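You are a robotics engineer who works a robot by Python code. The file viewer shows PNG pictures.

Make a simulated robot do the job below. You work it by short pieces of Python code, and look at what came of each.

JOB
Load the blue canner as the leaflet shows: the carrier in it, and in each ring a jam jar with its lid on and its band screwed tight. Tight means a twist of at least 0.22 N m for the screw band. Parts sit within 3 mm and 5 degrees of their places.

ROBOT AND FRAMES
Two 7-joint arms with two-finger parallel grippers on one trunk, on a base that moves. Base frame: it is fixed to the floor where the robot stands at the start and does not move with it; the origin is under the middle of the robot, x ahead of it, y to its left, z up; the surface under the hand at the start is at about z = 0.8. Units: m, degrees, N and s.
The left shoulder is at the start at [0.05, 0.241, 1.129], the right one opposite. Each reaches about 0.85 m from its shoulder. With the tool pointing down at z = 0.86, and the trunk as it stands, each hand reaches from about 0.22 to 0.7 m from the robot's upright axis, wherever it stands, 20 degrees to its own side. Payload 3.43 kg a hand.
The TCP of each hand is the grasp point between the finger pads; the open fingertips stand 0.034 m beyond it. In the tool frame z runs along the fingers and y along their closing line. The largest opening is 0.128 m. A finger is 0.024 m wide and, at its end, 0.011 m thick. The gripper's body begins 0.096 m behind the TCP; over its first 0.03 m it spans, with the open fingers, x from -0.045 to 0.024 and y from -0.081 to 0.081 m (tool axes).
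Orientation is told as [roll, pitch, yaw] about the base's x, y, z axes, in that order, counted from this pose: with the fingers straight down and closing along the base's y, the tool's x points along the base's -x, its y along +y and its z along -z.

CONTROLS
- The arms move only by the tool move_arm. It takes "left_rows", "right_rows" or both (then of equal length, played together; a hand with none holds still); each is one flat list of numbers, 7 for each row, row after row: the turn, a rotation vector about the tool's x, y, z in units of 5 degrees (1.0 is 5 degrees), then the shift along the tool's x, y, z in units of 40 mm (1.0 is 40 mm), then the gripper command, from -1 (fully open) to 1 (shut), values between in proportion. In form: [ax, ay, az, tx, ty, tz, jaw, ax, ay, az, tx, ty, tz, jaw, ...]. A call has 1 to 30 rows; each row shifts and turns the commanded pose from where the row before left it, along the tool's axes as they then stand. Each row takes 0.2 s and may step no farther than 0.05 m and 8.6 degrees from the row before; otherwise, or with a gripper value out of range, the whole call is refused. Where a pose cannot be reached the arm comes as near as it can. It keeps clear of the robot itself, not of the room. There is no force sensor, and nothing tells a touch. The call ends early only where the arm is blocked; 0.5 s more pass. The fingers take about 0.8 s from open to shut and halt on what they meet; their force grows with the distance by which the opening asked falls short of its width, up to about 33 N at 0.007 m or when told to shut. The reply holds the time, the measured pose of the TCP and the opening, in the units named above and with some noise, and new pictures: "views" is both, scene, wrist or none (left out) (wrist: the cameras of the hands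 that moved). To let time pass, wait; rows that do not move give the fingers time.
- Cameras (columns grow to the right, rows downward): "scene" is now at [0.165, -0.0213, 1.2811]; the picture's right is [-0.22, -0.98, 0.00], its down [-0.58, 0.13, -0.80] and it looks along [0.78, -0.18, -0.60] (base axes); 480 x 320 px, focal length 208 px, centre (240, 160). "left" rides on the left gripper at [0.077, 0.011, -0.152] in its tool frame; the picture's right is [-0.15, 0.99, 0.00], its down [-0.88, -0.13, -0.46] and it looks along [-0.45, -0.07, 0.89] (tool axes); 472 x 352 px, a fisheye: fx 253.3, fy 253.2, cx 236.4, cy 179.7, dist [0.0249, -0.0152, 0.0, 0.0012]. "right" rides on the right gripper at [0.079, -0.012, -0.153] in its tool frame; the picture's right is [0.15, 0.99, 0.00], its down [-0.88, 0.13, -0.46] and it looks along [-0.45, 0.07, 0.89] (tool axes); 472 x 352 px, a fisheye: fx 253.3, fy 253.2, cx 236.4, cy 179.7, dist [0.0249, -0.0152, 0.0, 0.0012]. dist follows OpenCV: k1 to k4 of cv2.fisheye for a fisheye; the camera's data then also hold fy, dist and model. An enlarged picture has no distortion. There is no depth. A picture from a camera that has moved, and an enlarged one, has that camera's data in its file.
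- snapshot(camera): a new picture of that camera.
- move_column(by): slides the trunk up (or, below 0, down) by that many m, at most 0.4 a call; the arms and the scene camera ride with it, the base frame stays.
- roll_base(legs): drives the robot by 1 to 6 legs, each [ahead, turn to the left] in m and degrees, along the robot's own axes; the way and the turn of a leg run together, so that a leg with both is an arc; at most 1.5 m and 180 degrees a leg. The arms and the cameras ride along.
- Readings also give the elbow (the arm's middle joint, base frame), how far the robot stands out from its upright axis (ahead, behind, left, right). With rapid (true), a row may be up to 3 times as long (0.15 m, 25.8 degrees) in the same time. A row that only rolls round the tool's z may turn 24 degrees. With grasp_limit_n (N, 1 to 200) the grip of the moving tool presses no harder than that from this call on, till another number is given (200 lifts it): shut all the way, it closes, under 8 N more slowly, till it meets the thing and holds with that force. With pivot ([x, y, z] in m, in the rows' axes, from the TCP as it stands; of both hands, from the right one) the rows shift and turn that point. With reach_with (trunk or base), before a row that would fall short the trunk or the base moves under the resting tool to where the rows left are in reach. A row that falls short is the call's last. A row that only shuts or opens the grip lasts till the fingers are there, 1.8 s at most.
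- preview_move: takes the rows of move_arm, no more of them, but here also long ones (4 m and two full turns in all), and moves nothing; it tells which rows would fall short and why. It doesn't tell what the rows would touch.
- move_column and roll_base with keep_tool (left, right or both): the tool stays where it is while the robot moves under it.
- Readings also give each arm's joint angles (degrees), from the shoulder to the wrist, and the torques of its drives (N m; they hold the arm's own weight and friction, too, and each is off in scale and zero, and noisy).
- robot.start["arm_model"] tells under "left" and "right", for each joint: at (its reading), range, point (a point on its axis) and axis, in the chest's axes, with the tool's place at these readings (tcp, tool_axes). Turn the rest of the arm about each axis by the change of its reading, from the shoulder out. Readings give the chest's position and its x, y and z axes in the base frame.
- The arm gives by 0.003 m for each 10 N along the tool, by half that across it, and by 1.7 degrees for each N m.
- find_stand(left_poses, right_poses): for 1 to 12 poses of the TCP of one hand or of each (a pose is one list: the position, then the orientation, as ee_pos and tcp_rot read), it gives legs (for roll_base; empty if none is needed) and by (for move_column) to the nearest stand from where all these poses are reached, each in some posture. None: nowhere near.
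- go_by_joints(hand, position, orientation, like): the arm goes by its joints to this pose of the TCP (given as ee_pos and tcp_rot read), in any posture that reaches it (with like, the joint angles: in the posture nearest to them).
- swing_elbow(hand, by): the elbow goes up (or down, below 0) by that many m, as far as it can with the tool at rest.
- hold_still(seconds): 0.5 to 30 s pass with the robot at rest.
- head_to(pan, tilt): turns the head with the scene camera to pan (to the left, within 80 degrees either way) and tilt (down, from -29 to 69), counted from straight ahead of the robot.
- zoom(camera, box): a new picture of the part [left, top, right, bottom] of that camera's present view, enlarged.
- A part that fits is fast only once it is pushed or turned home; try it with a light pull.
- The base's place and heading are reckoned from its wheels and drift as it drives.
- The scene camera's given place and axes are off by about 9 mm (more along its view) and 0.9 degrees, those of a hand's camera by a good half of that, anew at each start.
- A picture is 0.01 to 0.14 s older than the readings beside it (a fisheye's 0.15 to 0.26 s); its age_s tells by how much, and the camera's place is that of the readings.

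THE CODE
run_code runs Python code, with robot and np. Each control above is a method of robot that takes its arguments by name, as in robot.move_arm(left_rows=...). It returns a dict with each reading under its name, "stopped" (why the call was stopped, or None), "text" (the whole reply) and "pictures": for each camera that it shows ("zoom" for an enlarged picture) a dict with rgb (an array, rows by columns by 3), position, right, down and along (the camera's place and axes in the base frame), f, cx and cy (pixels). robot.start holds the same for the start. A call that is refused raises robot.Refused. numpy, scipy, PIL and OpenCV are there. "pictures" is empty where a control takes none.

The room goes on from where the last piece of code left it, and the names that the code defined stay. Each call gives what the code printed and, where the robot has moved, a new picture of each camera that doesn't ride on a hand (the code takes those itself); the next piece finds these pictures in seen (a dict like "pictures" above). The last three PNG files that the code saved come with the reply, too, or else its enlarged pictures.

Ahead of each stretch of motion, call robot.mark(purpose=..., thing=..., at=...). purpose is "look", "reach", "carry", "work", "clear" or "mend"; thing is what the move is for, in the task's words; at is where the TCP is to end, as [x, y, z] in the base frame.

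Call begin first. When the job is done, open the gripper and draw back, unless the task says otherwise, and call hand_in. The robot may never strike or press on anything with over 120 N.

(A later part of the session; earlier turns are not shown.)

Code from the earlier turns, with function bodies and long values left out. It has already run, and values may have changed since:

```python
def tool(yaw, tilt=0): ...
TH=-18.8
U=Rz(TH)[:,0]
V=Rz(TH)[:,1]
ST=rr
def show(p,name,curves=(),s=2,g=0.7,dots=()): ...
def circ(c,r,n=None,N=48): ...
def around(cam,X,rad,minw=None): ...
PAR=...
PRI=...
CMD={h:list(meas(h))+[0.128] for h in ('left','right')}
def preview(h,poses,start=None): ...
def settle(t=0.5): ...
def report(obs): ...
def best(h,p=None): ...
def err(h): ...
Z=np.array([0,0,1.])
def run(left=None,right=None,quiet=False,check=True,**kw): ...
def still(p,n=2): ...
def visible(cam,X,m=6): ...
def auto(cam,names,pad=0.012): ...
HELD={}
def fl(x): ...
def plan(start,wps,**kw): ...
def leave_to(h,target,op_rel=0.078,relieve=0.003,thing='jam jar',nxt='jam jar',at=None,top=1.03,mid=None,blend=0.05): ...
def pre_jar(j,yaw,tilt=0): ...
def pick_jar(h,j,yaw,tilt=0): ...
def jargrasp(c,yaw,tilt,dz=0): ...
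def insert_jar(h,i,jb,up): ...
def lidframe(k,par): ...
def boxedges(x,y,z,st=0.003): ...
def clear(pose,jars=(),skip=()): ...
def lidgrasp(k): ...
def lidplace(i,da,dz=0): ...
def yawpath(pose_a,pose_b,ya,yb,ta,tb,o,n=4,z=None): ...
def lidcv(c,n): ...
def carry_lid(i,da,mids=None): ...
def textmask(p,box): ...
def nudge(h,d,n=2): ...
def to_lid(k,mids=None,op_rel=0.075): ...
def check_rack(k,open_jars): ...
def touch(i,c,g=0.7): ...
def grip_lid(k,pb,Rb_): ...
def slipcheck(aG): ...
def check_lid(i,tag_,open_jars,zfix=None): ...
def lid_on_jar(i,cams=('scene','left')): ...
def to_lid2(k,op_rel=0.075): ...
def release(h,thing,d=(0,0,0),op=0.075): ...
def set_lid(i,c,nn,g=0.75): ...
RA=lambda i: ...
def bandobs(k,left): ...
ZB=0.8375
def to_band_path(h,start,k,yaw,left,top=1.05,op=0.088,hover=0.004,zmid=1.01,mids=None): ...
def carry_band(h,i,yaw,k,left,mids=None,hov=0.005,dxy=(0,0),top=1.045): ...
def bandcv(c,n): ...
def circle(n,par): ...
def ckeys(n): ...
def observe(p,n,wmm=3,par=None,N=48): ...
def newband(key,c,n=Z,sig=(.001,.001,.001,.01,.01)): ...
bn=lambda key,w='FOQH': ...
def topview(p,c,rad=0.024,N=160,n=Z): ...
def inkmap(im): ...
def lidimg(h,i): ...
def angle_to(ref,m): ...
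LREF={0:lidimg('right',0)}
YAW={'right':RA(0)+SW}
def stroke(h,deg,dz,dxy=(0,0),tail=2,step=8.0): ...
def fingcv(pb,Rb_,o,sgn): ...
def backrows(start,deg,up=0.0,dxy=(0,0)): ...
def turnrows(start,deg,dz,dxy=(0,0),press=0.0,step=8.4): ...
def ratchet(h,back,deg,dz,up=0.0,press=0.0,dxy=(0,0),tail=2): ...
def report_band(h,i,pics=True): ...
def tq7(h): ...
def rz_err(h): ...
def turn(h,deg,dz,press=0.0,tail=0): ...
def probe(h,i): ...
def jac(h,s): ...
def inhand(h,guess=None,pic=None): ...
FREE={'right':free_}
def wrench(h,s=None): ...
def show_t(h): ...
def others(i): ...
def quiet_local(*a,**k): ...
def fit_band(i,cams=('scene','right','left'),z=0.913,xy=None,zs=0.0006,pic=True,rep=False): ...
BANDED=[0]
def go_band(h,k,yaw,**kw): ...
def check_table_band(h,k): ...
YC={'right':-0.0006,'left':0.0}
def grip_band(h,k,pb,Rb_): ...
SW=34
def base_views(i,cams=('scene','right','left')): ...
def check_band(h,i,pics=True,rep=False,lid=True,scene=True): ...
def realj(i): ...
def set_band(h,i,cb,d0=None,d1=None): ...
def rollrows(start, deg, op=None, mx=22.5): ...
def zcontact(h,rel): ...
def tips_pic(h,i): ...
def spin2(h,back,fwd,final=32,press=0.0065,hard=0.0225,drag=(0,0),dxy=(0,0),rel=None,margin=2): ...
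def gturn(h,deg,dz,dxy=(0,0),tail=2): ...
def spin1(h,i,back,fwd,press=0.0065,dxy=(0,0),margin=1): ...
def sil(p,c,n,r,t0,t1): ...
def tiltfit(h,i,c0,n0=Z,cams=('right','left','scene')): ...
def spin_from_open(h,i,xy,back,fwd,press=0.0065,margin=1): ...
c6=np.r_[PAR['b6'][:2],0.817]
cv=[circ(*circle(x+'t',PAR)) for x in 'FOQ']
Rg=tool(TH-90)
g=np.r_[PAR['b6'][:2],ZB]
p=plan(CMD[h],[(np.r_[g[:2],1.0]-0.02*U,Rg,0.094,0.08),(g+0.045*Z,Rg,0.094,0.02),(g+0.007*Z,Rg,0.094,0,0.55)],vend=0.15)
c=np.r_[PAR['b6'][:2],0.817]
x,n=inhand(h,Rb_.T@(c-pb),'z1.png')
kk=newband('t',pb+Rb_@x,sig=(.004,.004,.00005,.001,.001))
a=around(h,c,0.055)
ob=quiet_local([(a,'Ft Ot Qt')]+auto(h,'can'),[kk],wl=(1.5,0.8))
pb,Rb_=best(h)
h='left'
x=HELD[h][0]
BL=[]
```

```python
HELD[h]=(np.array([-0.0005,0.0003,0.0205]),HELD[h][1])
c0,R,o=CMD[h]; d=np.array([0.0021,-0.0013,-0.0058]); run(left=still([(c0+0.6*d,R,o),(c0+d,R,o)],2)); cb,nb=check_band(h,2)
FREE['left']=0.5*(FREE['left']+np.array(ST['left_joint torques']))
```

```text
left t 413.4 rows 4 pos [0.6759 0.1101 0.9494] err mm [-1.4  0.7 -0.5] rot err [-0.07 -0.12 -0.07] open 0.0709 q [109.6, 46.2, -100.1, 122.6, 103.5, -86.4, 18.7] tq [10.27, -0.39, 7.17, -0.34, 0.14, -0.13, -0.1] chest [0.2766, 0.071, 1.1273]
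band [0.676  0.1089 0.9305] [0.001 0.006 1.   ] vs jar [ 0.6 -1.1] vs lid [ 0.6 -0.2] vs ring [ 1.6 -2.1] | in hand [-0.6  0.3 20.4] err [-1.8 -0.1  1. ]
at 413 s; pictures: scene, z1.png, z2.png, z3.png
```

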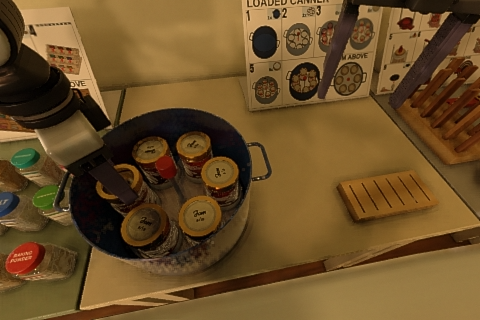

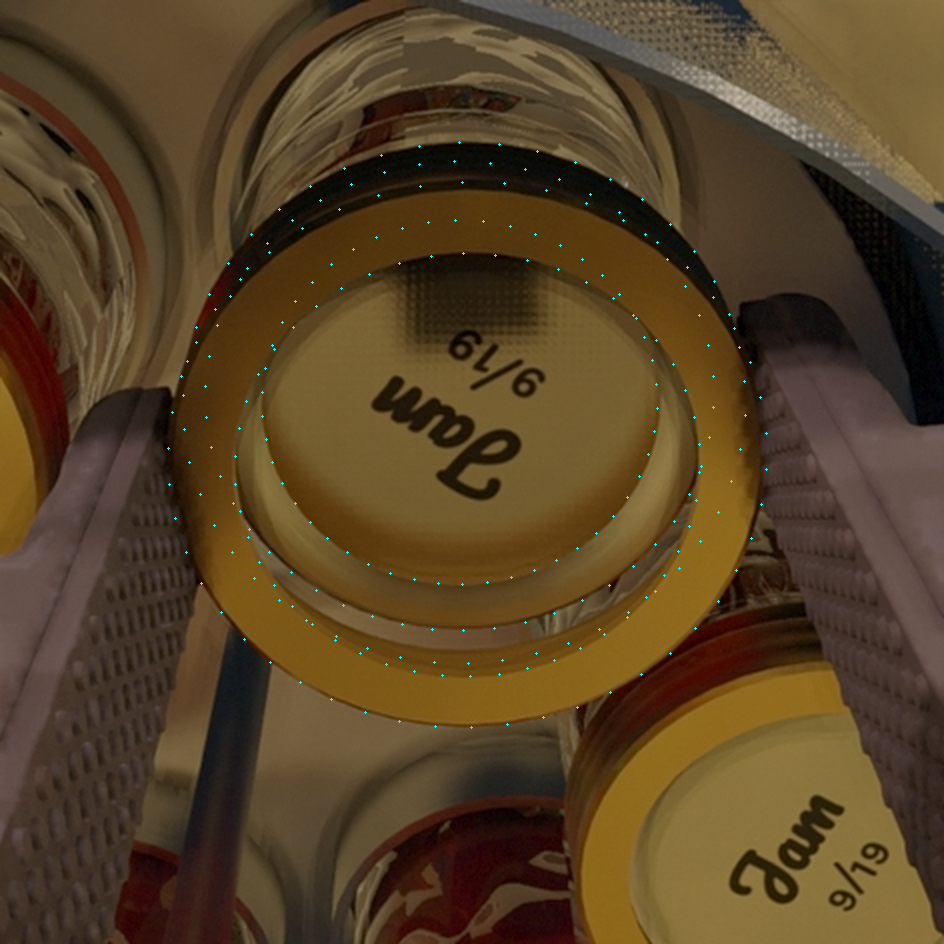

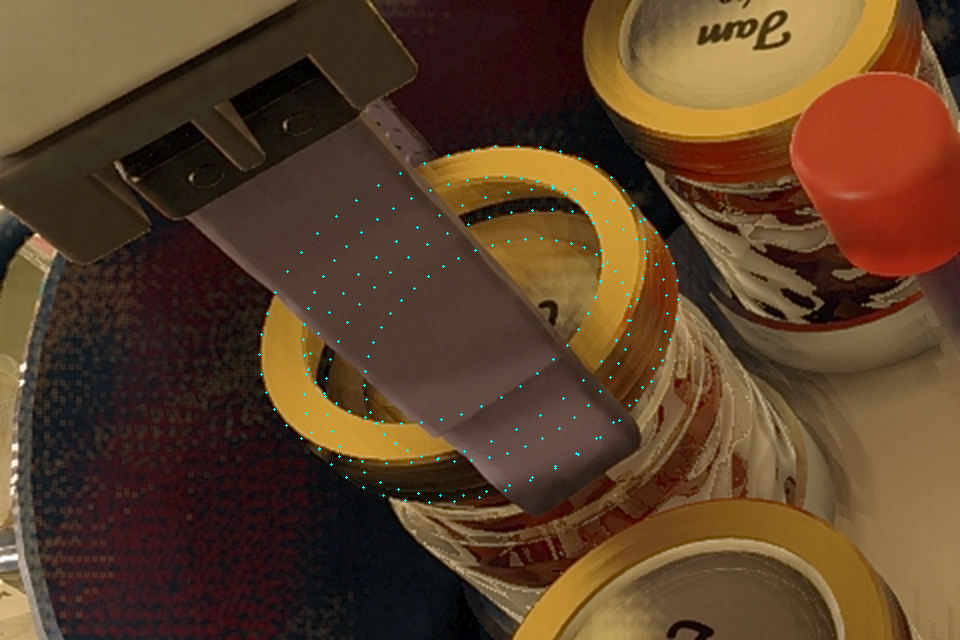

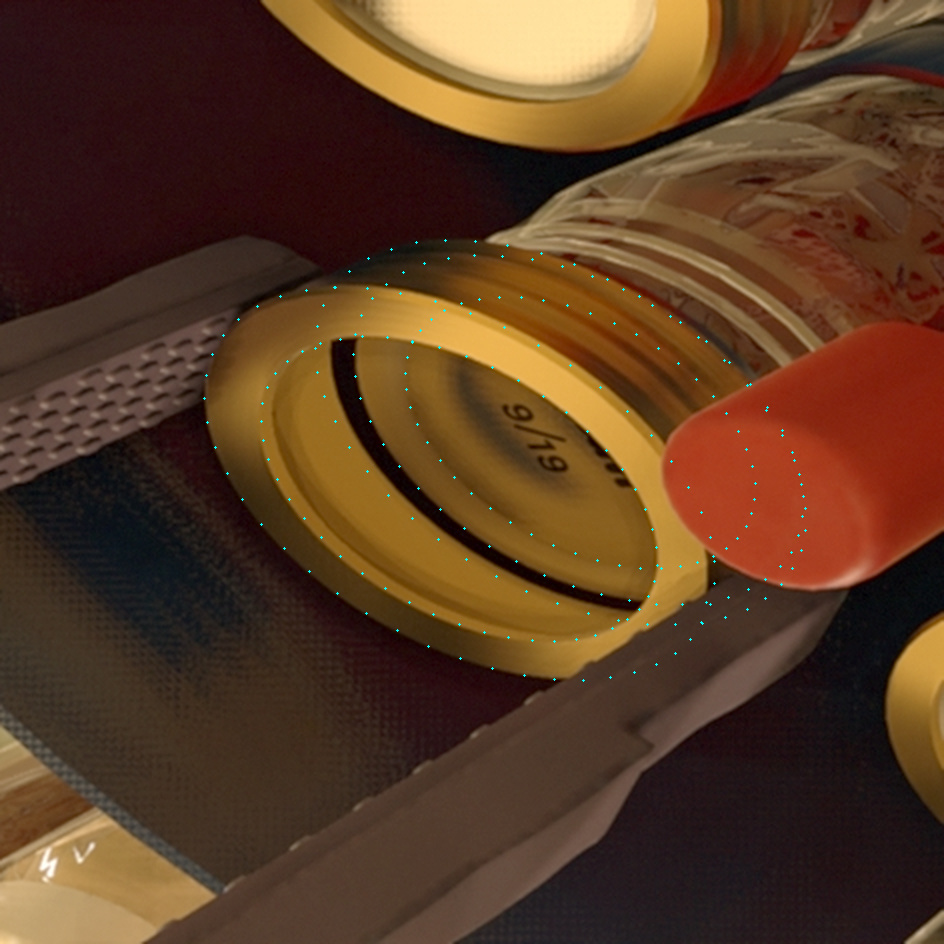

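```python
set_band(h,2,cb,d0=(-0.0007,0.0004),d1=(-0.0009,0.0009)); settle(0.5)
print(np.round(wrench(h),2)); cb,nb=tiltfit(h,2,np.r_[PAR['j2'][:2],0.919],cams=('left','right','scene'))
```

```text
lower 13.2 shift [-0.7  0.4] [-0.9  0.9]
left t 414.7 rows 6 pos [0.6746 0.1107 0.9397] err mm [-1.8  0.4  3. ] rot err [ 0.05 -0.19 -0.07] open 0.0709 q [108.2, 46.2, -100.8, 123.1, 101.7, -85.4, 19.2] tq [8.8, -0.54, 6.22, -0.66, 0.23, 0.03, -0.07] chest [0.2764, 0.0711, 1.1274]
band top by reading 0.9192
[-0.4  -1.08 -2.25 -0.03 -0.02 -0.03]
l2 FB2 35 0.02/0.07 | l2 OB2 40 0.04/0.13 | l2 QB2 23 -0.05/0.06 | r2 FB2 27 -0.02/0.16 | r2 OB2 34 0.18/0.18 | r2 QB2 20 -0.09/0.27 | s2 FB2 26 0.05/0.13 | s2 OB2 28 -0.20/0.21 | s2 QB2 19 0.06/0.15 | 
band [0.6752 0.1091 0.9193] [-0.0002  0.0002  1.    ] vs ring [ 0.823  -1.9106]
at 415 s; pictures: scene, z1.png, z2.png, z3.png
```

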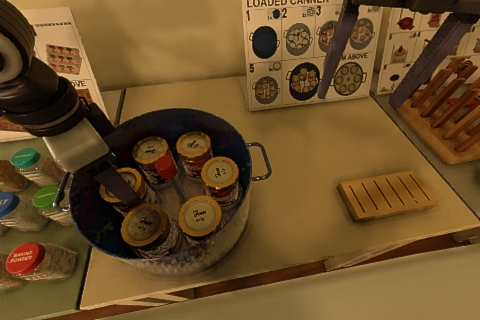

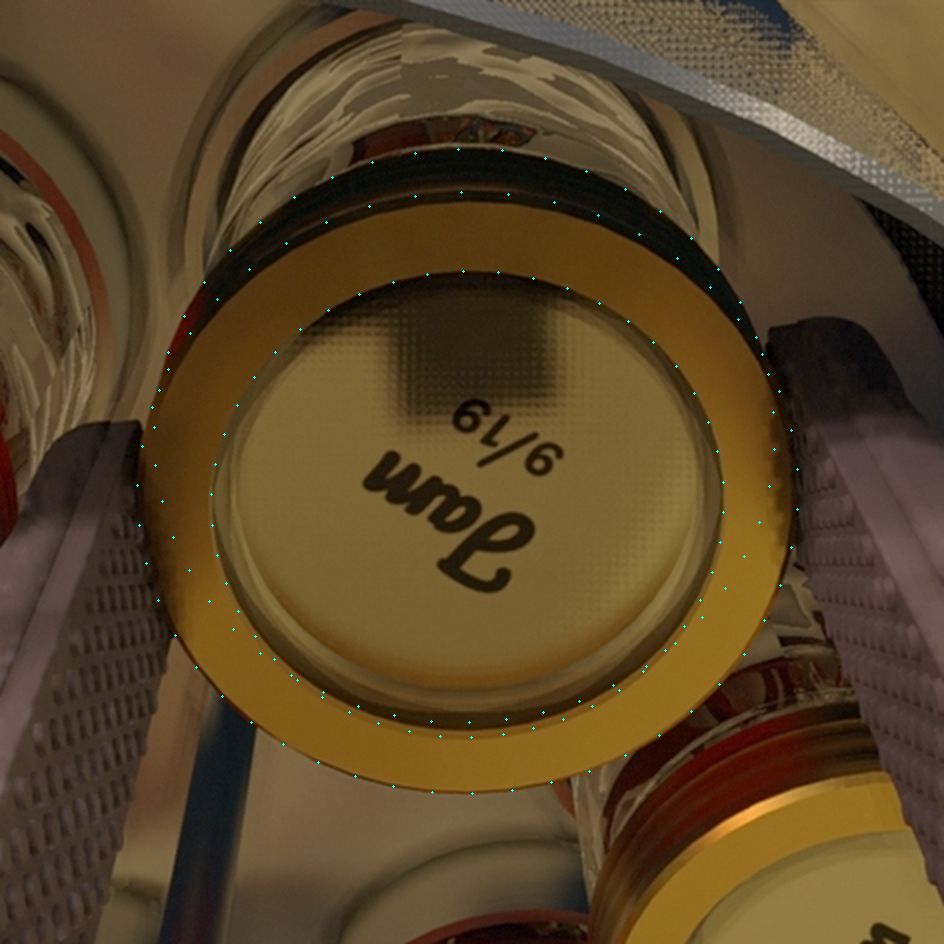

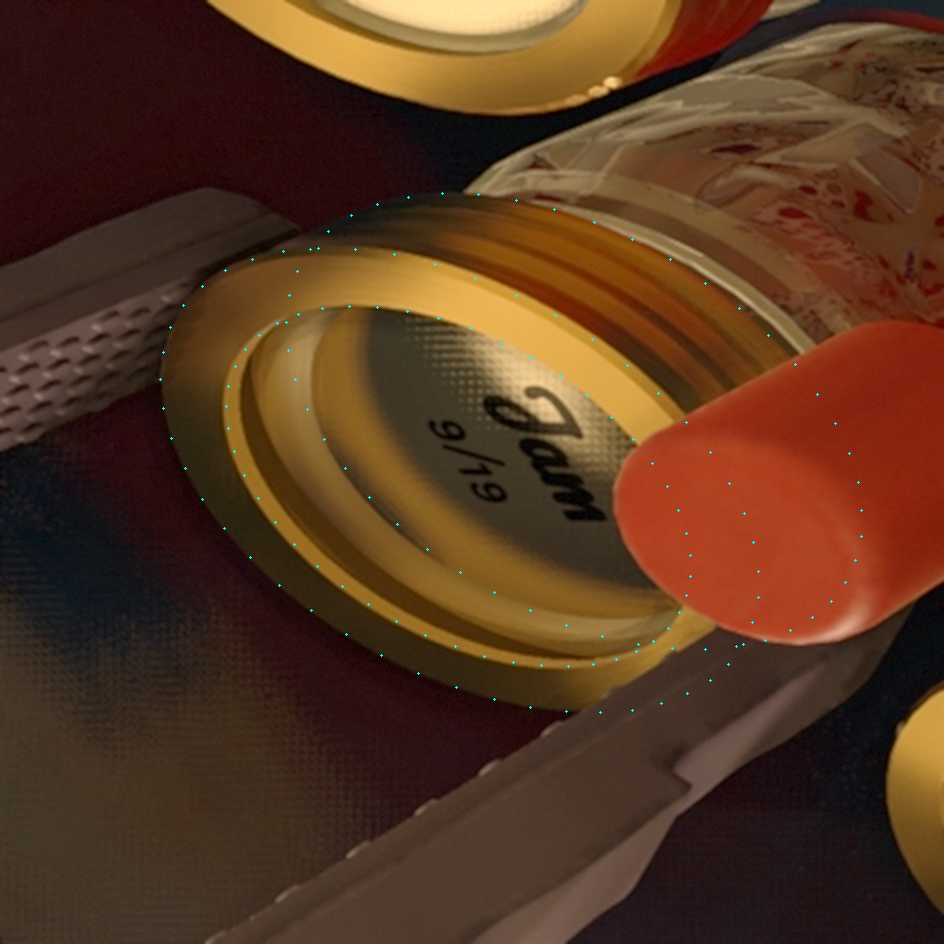

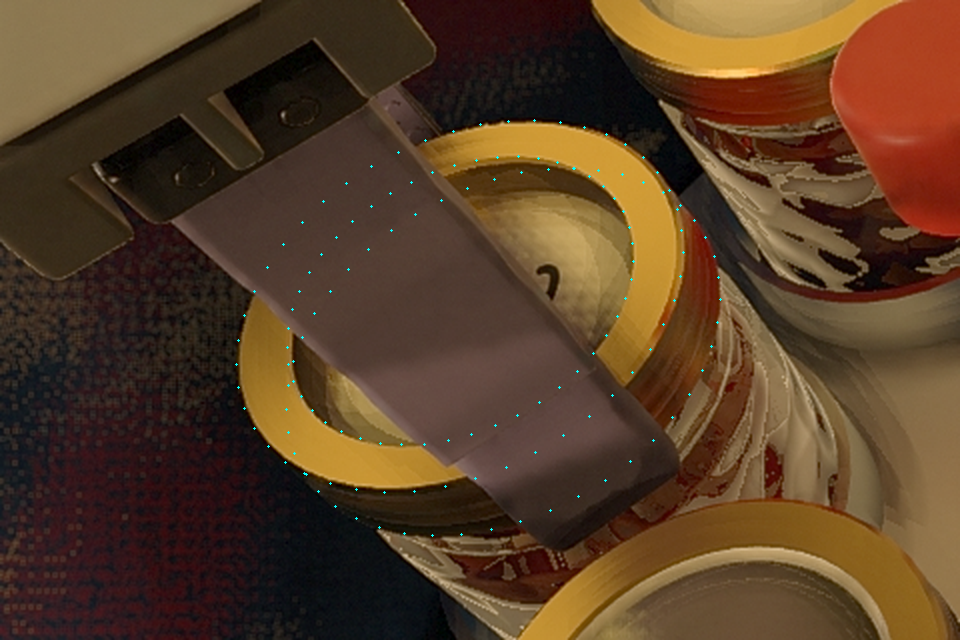

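```python
PAR['L2z'][:2]=cb[:2]; LREF[2]=lidimg(h,2)
gturn(h,66,0.0013); print(np.round(wrench(h),2)); probe(h,2); cb,nb=tiltfit(h,2,np.r_[cb[:2],0.9183],cams=('left','right','scene')); print('err',err(h)[0]*1000)
```

```text
left t 417.3 rows 10 pos [0.6753 0.1106 0.9383] err mm [-1.5  0.6  2.9] rot err [-0.08 -0.06  0.13] open 0.0709 q [104.0, 46.7, -96.4, 123.0, 100.0, -87.9, -46.4] tq [8.38, -0.66, 6.2, -0.62, -0.25, 0.35, -0.23] chest [0.276, 0.0716, 1.129]
[ 1.28 -1.51 -5.5  -0.07 -0.01 -0.13]
turn 66 lid 1.5 rel 64.5 tq7 -0.23 rz 0.13 dz 2.9 z 0.9383
l2 FB2 34 0.14/0.15 | l2 OB2 38 -0.12/0.20 | l2 QB2 23 -0.02/0.06 | r2 FB2 20 -0.22/0.24 | r2 OB2 25 0.24/0.28 | r2 QB2 9 0.01/0.17 | s2 FB2 36 0.06/0.09 | s2 OB2 32 -0.09/0.18 | s2 QB2 28 0.12/0.16 | 
band [0.6759 0.1097 0.9178] [-0.0017 -0.0093  1.    ] vs ring [ 1.5284 -1.2846]
err [-0.6602  0.2799  3.0844]
at 417 s; pictures: scene, z1.png, z2.png, z3.png
```

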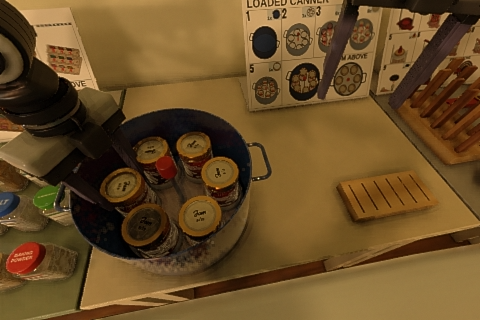

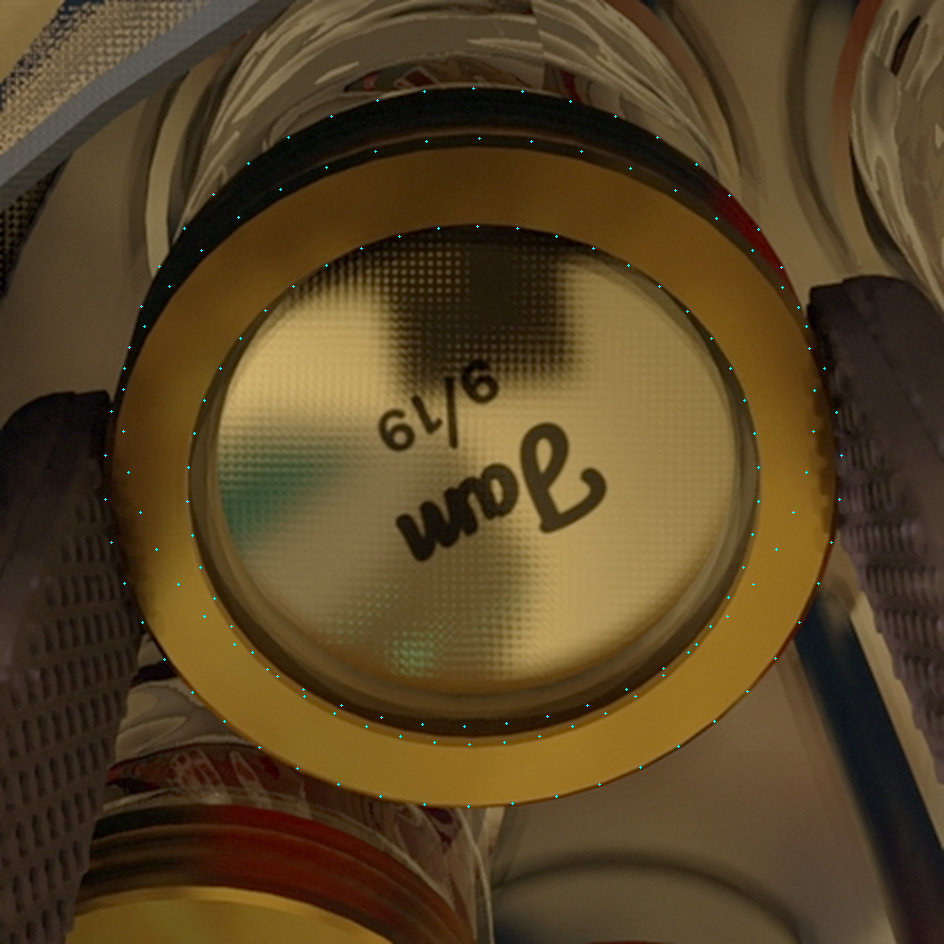

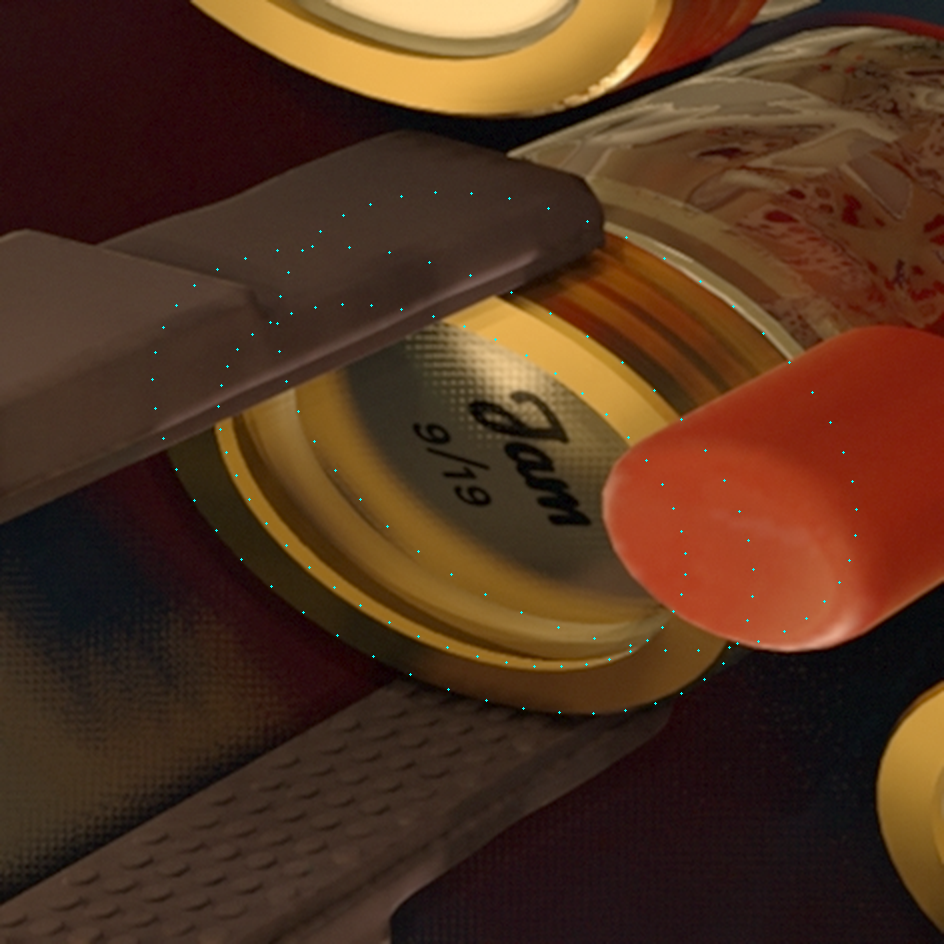

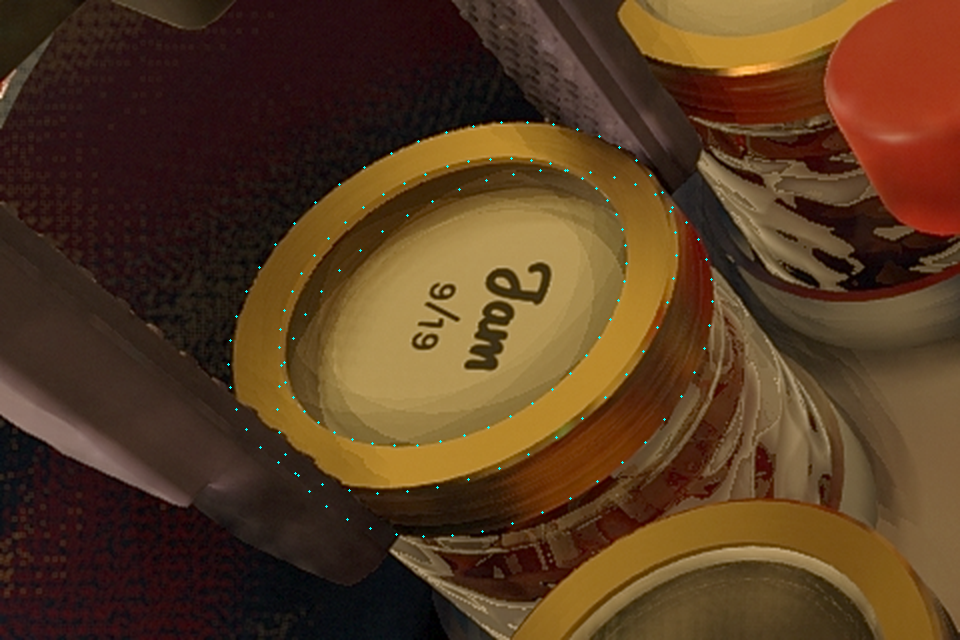

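```python
PAR['L2z'][:2]=cb[:2]
spin1('left',2,148,206,dxy=(0.0,0.0003)); la=probe('left',2); print(np.round(wrench('left'),2)); cb,nb=tiltfit('left',2,np.r_[cb[:2],0.9154],cams=('left','right','scene'))
```

```text
26 [8, 4, 4, 7, 18, 18, 19, 13, 9, 9, 8, 9, 9, 6, 6, 6, 6, 6, 12, 18, 17, 16, 14, 7, 6, 7]
left t 423.4 rows 28 pos [0.6761 0.1097 0.949 ] err mm [-0.2 -0.4  3.8] rot err [ 0.06 -0.13  0.13] open 0.054 q [103.9, 46.6, -94.2, 122.5, 101.3, -90.0, -104.5] tq [7.89, -0.7, 5.94, -0.34, -0.28, 0.41, -0.14] chest [0.2754, 0.0718, 1.1293]
turn 272 lid 1.5 rel 270.5 tq7 -0.14 rz 0.13 dz 3.8 z 0.949
[ 0.99 -1.75 -6.9  -0.07 -0.09 -0.04]
l2 FB2 33 0.08/0.19 | l2 OB2 36 -0.00/0.13 | l2 QB2 23 -0.04/0.12 | r2 FB2 26 -0.15/0.30 | r2 OB2 23 0.15/0.33 | r2 QB2 24 0.14/0.23 | s2 FB2 23 0.05/0.14 | s2 OB2 21 -0.16/0.17 | s2 QB2 25 -0.08/0.14 | 
band [0.6756 0.1092 0.9156] [-0.0066 -0.0012  1.    ] vs ring [ 1.1527 -1.7819]
at 423 s; pictures: scene, z1.png, z2.png, z3.png
```

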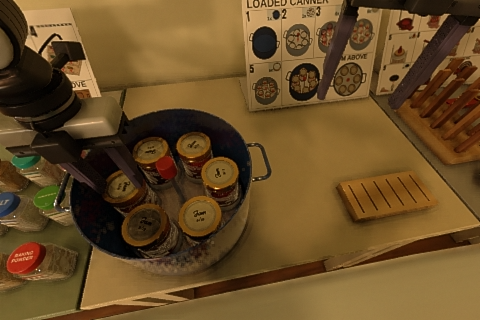

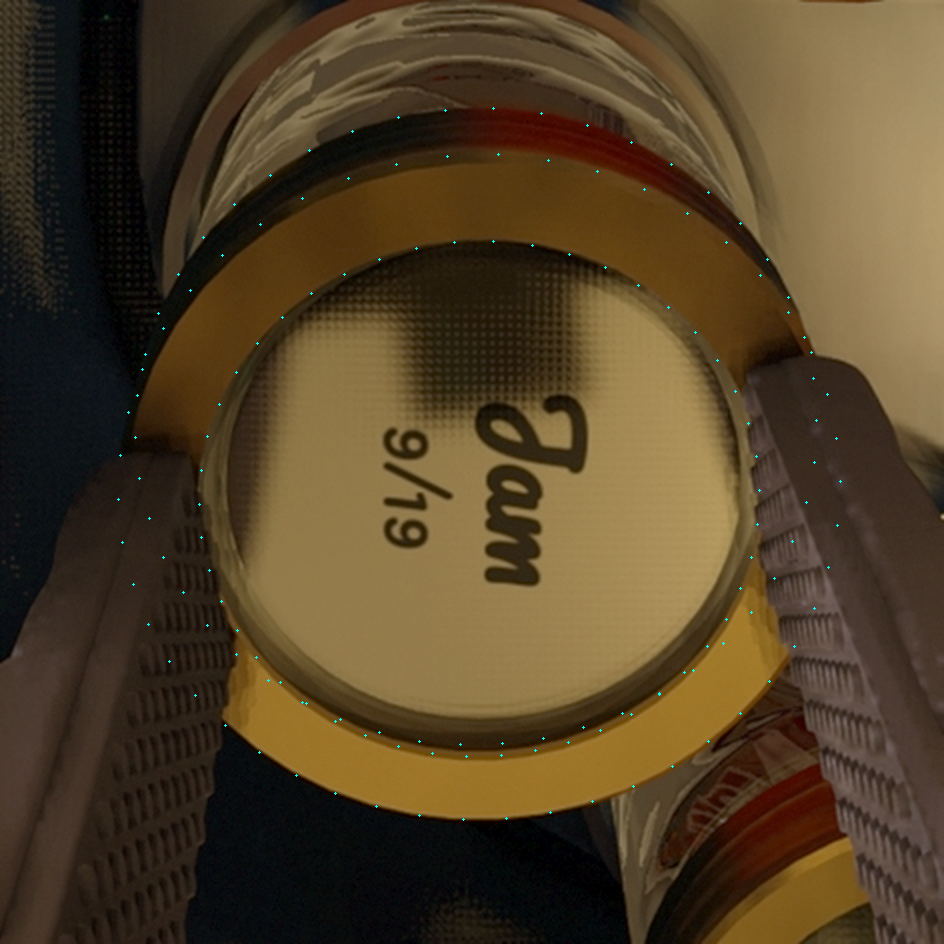

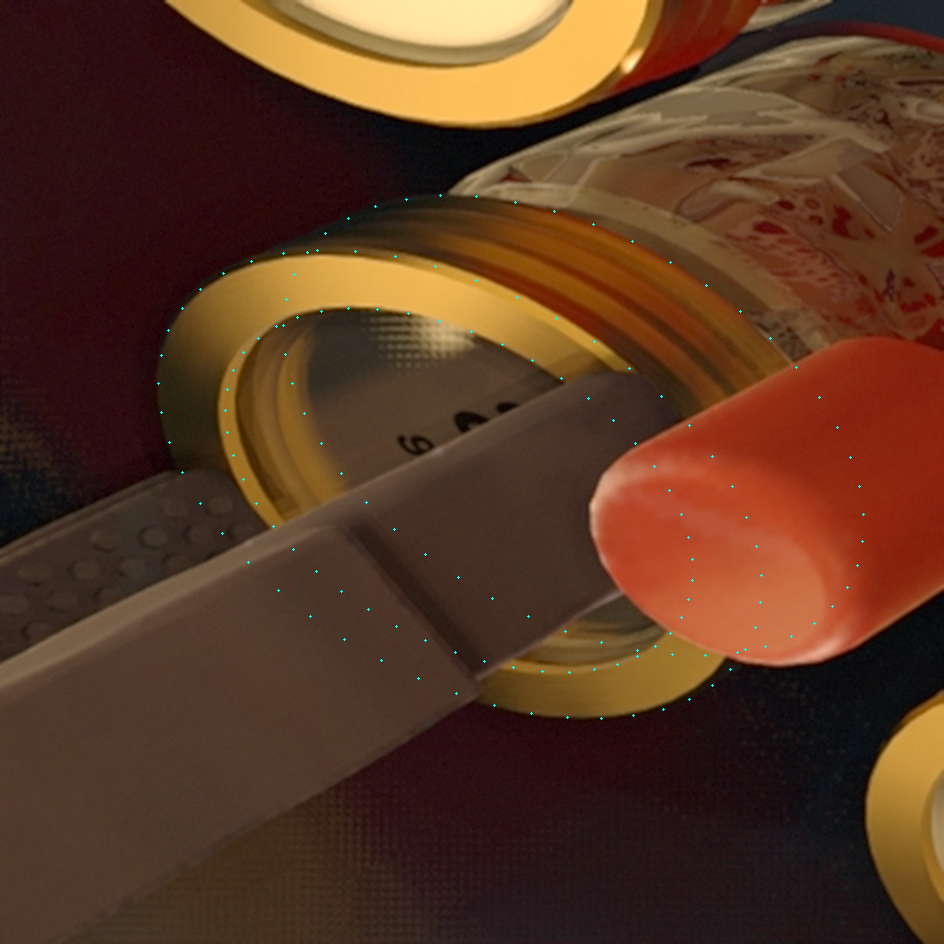

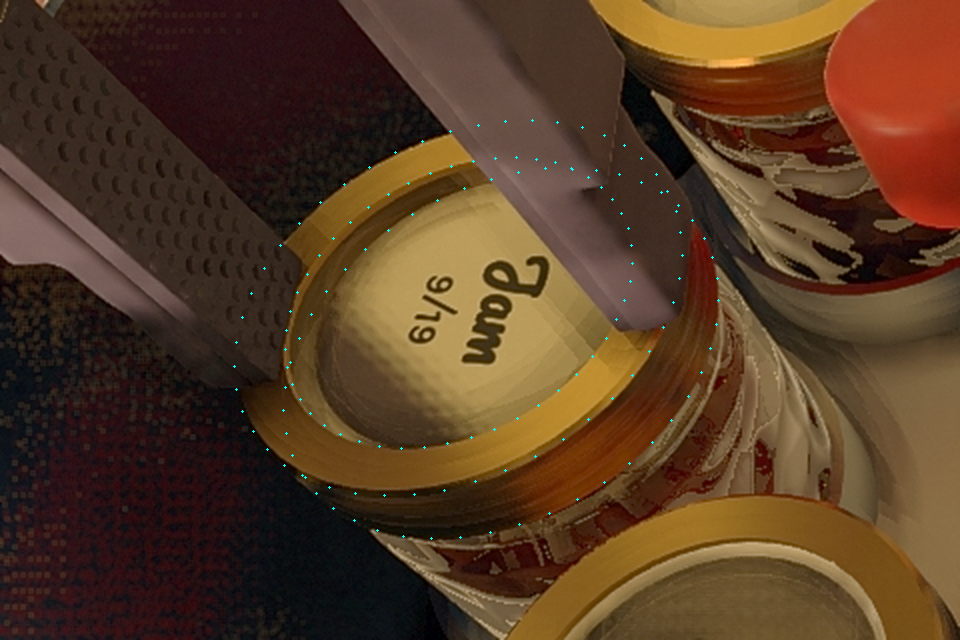

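```python
spin2('left',212,172,final=34,hard=0.0215,rel=270,drag=(-0.0013,0.0022),dxy=(0.0,0.0),press=0.007); probe('left',2); tips_pic('left',2)
```

```text
33 [5, 5, 6, 8, 7, 8, 13, 22, 29, 18, 10, 7, 8, 7, 8, 6, 5, 4, 5, 4, 9, 17, 29, 20, 12, 8, 7, 6, 5, 4, 4, 4, 4]
left t 430.7 rows 0 pos [0.6756 0.1095 0.9477] err mm [ 0.6 -2.8 22.6] rot err [-0.18 -0.78  0.83] open 0.0539 q [106.5, 46.7, -96.9, 122.9, 101.7, -88.1, -97.8] tq [-3.26, -1.19, -2.52, 1.6, -0.37, 0.68, -0.68] chest [0.2742, 0.0712, 1.1242]
430.7 tq7 -0.68 rz 0.83 j7 -97.8 [  2.6   -2.43 -40.37  -0.23   0.11  -0.58] 0.0539 dz 22.6
431.2 tq7 -0.52 rz 0.73 j7 -97.9 [  2.35  -2.61 -39.06  -0.06   0.13  -0.42] 0.0539 dz 22.6
turn 478 lid 20.5 rel 457.5 tq7 -0.52 rz 0.73 dz 22.6 z 0.9477
at 431 s; pictures: scene, z1.png, z2.png
```

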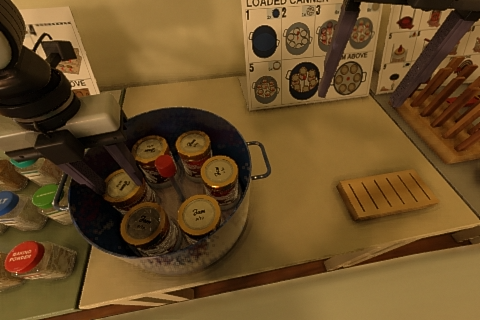

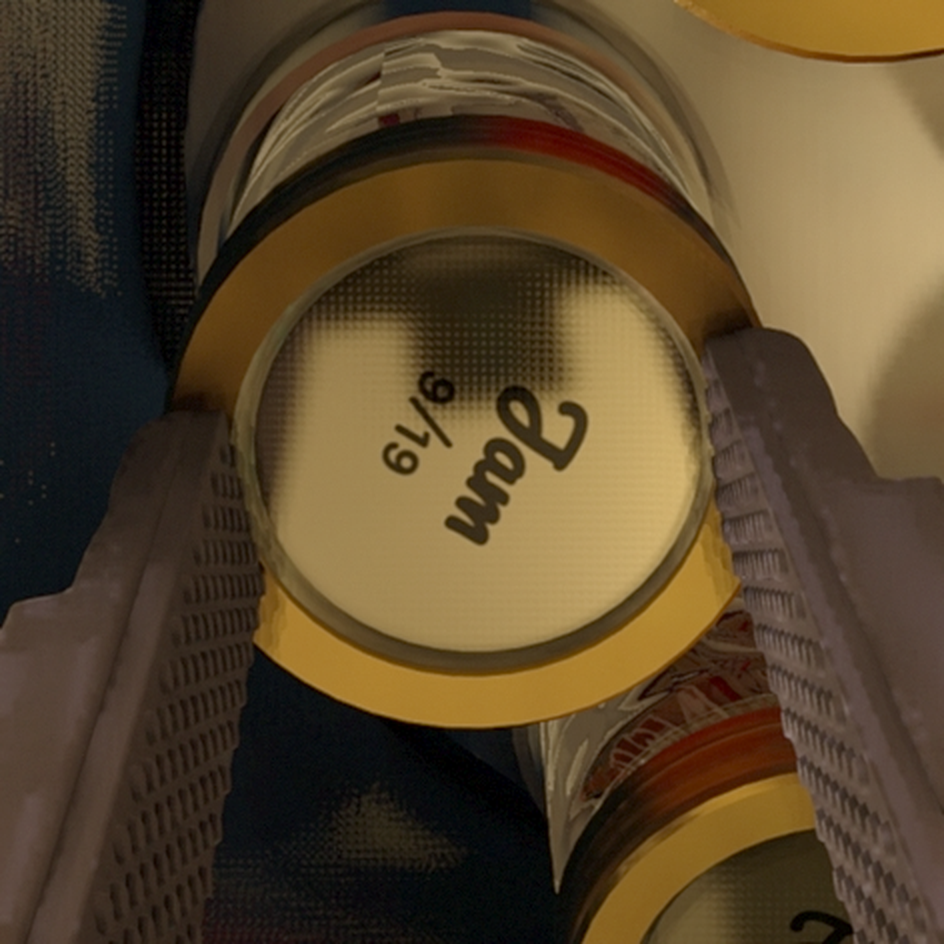

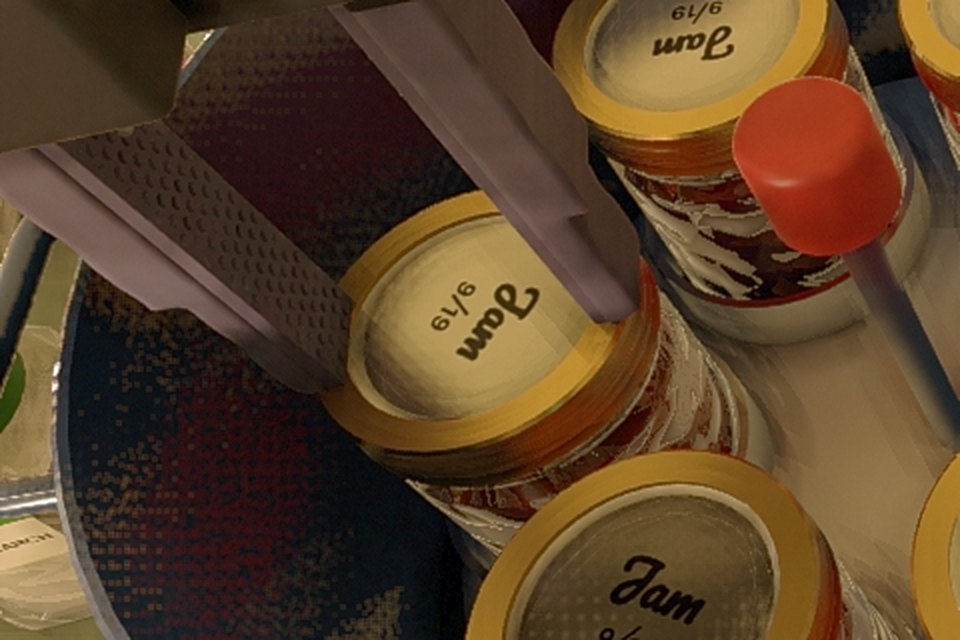

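```python
h='left'; c0,R,o=CMD[h]
robot.mark(purpose='clear',thing='screw band',at=fl(np.r_[c0[:2],1.05]))
run(left=still([(np.r_[c0[:2],z],R,o) for z in (0.930,0.937,0.942,0.9435)],2))
cb,nb=tiltfit('left',2,np.r_[0.675,0.110,0.9129],cams=('left','right','scene')); PAR['L2z'][:2]=cb[:2]
```

```text
left t 432.5 rows 6 pos [0.674  0.1115 0.9473] err mm [-1.  -0.8  3.8] rot err [-0.07 -0.29  0.23] open 0.0539 q [106.5, 46.8, -96.5, 123.1, 102.2, -88.5, -98.3] tq [8.59, -0.07, 6.72, -0.55, 0.03, 0.04, -0.2] chest [0.2762, 0.0715, 1.1239]
l2 FB2 28 0.21/0.24 | l2 OB2 35 0.06/0.15 | l2 QB2 22 -0.02/0.07 | r2 FB2 21 -0.10/0.23 | r2 OB2 24 0.05/0.22 | r2 QB2 17 -0.13/0.15 | s2 FB2 32 0.27/0.32 | s2 OB2 22 -0.03/0.16 | s2 QB2 26 -0.05/0.10 | 
band [0.675  0.1112 0.9126] [-0.0025 -0.0067  1.    ] vs ring [0.5515 0.1943]
at 433 s; pictures: scene, z1.png, z2.png, z3.png
```

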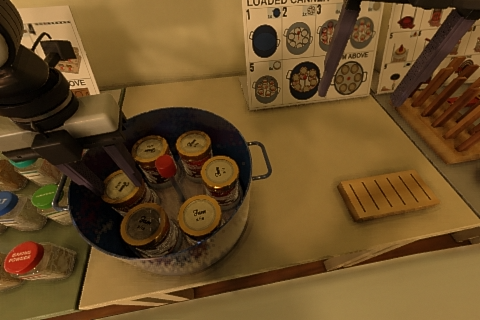

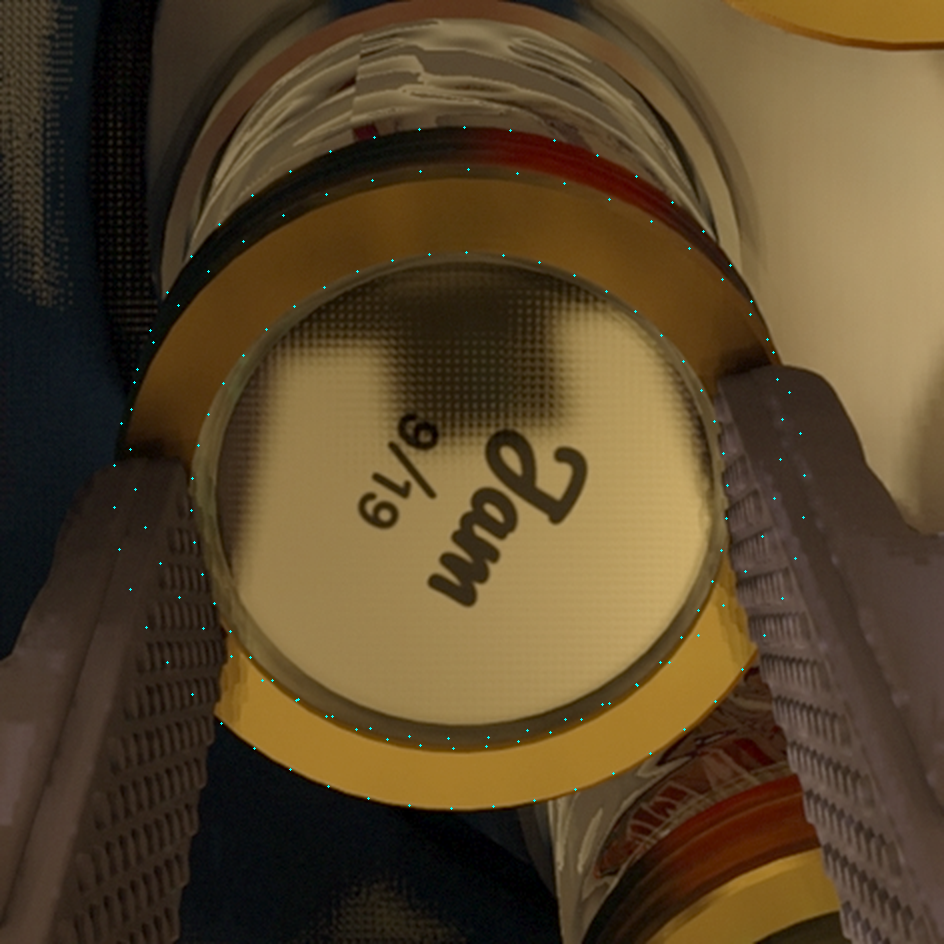

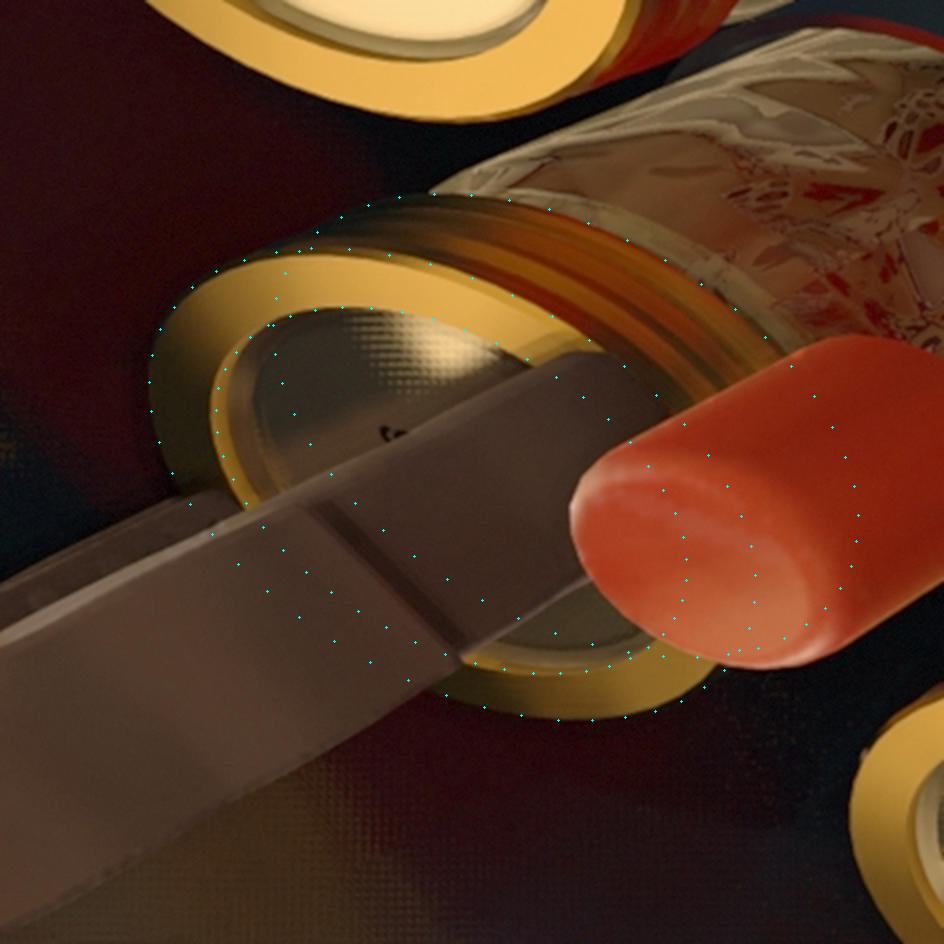

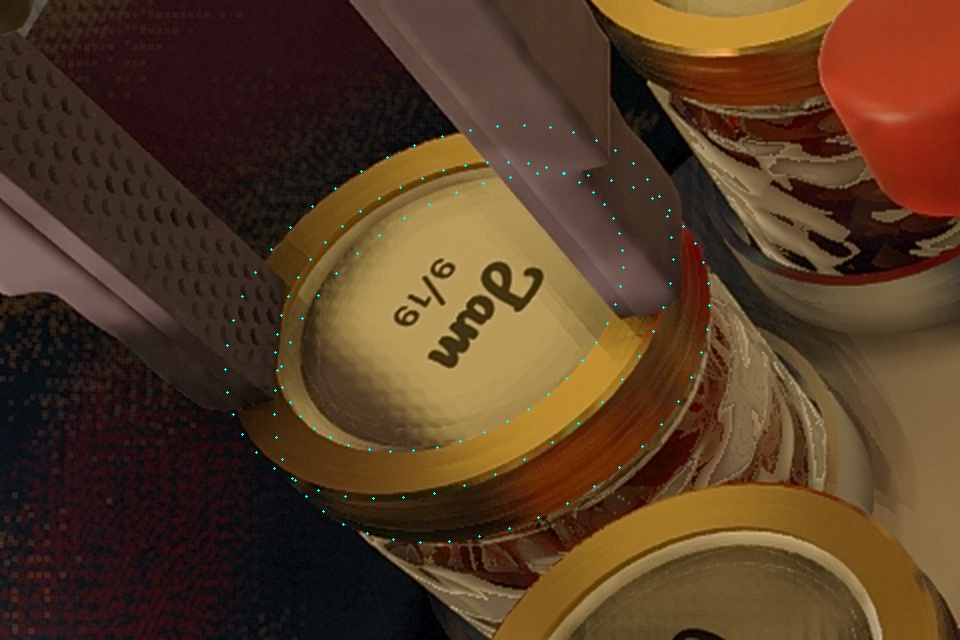

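```python
BANDED.append(2)
h='left'; c0,R,o=CMD[h]; PK=0.60*U+0.47*V+1.11*Z
p=plan(CMD[h],[(np.r_[c0[:2],1.05],R,o,0.04),(PK,R,0.11)],vend=0.3)
print([min(list(clear(x,skip=('table',)).values())+[99]) for x in p])
robot.mark(purpose='clear',thing='screw band',at=fl(PK)); run(left=still(p))
for i in range(6): fit_band(i,pic=False,zs=0.001)
cv=[circ(*circle(x+'B%d'%i,PAR)) for x in 'FO' for i in range(6)]+[circ(PAR['can'][:3],0.1469,N=200)]
cc=np.r_[PAR['can'][:2],0.90]
show(around('scene',cc,0.17),'z1.png',[]); show(around('left',cc,0.15),'z2.png',cv); show(around('right',cc,0.15),'z3.png',cv)
```

```text
[7, 13, 38, 99, 99, 99, 99, 99]
left t 434.6 rows 10 pos [0.7181 0.2504 1.111 ] err mm [-1.4 -1.2  1. ] rot err [ 0.07 -0.12 -0.17] open 0.1096 q [124.7, 64.3, -89.3, 109.3, 116.4, -114.3, -123.3] tq [7.37, -4.08, 6.62, -1.15, 0.04, -0.24, -0.03] chest [0.2772, 0.0704, 1.128]
band 0 [ 0.7081 -0.0446  0.9128] [-0.002 -0.002  1.   ] vs ring [0.6 1.7]
band 1 [0.7379 0.0412 0.9127] [ 0.001 -0.006  1.   ] vs ring [ 1.6 -0.7]
band 2 [0.6751 0.1109 0.9128] [-0.007 -0.007  1.   ] vs ring [ 0.6 -0.1]
band 3 [0.5847 0.0914 0.9129] [-0.004 -0.     1.   ] vs ring [ 1.1 -0.5]
band 4 [0.5538 0.0045 0.9126] [-0.001 -0.001  1.   ] vs ring [-0.9  0.8]
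band 5 [ 0.6166 -0.0634  0.9127] [0.002 0.    1.   ] vs ring [-0.1  2.1]
at 435 s; pictures: scene, z1.png, z2.png, z3.png
```

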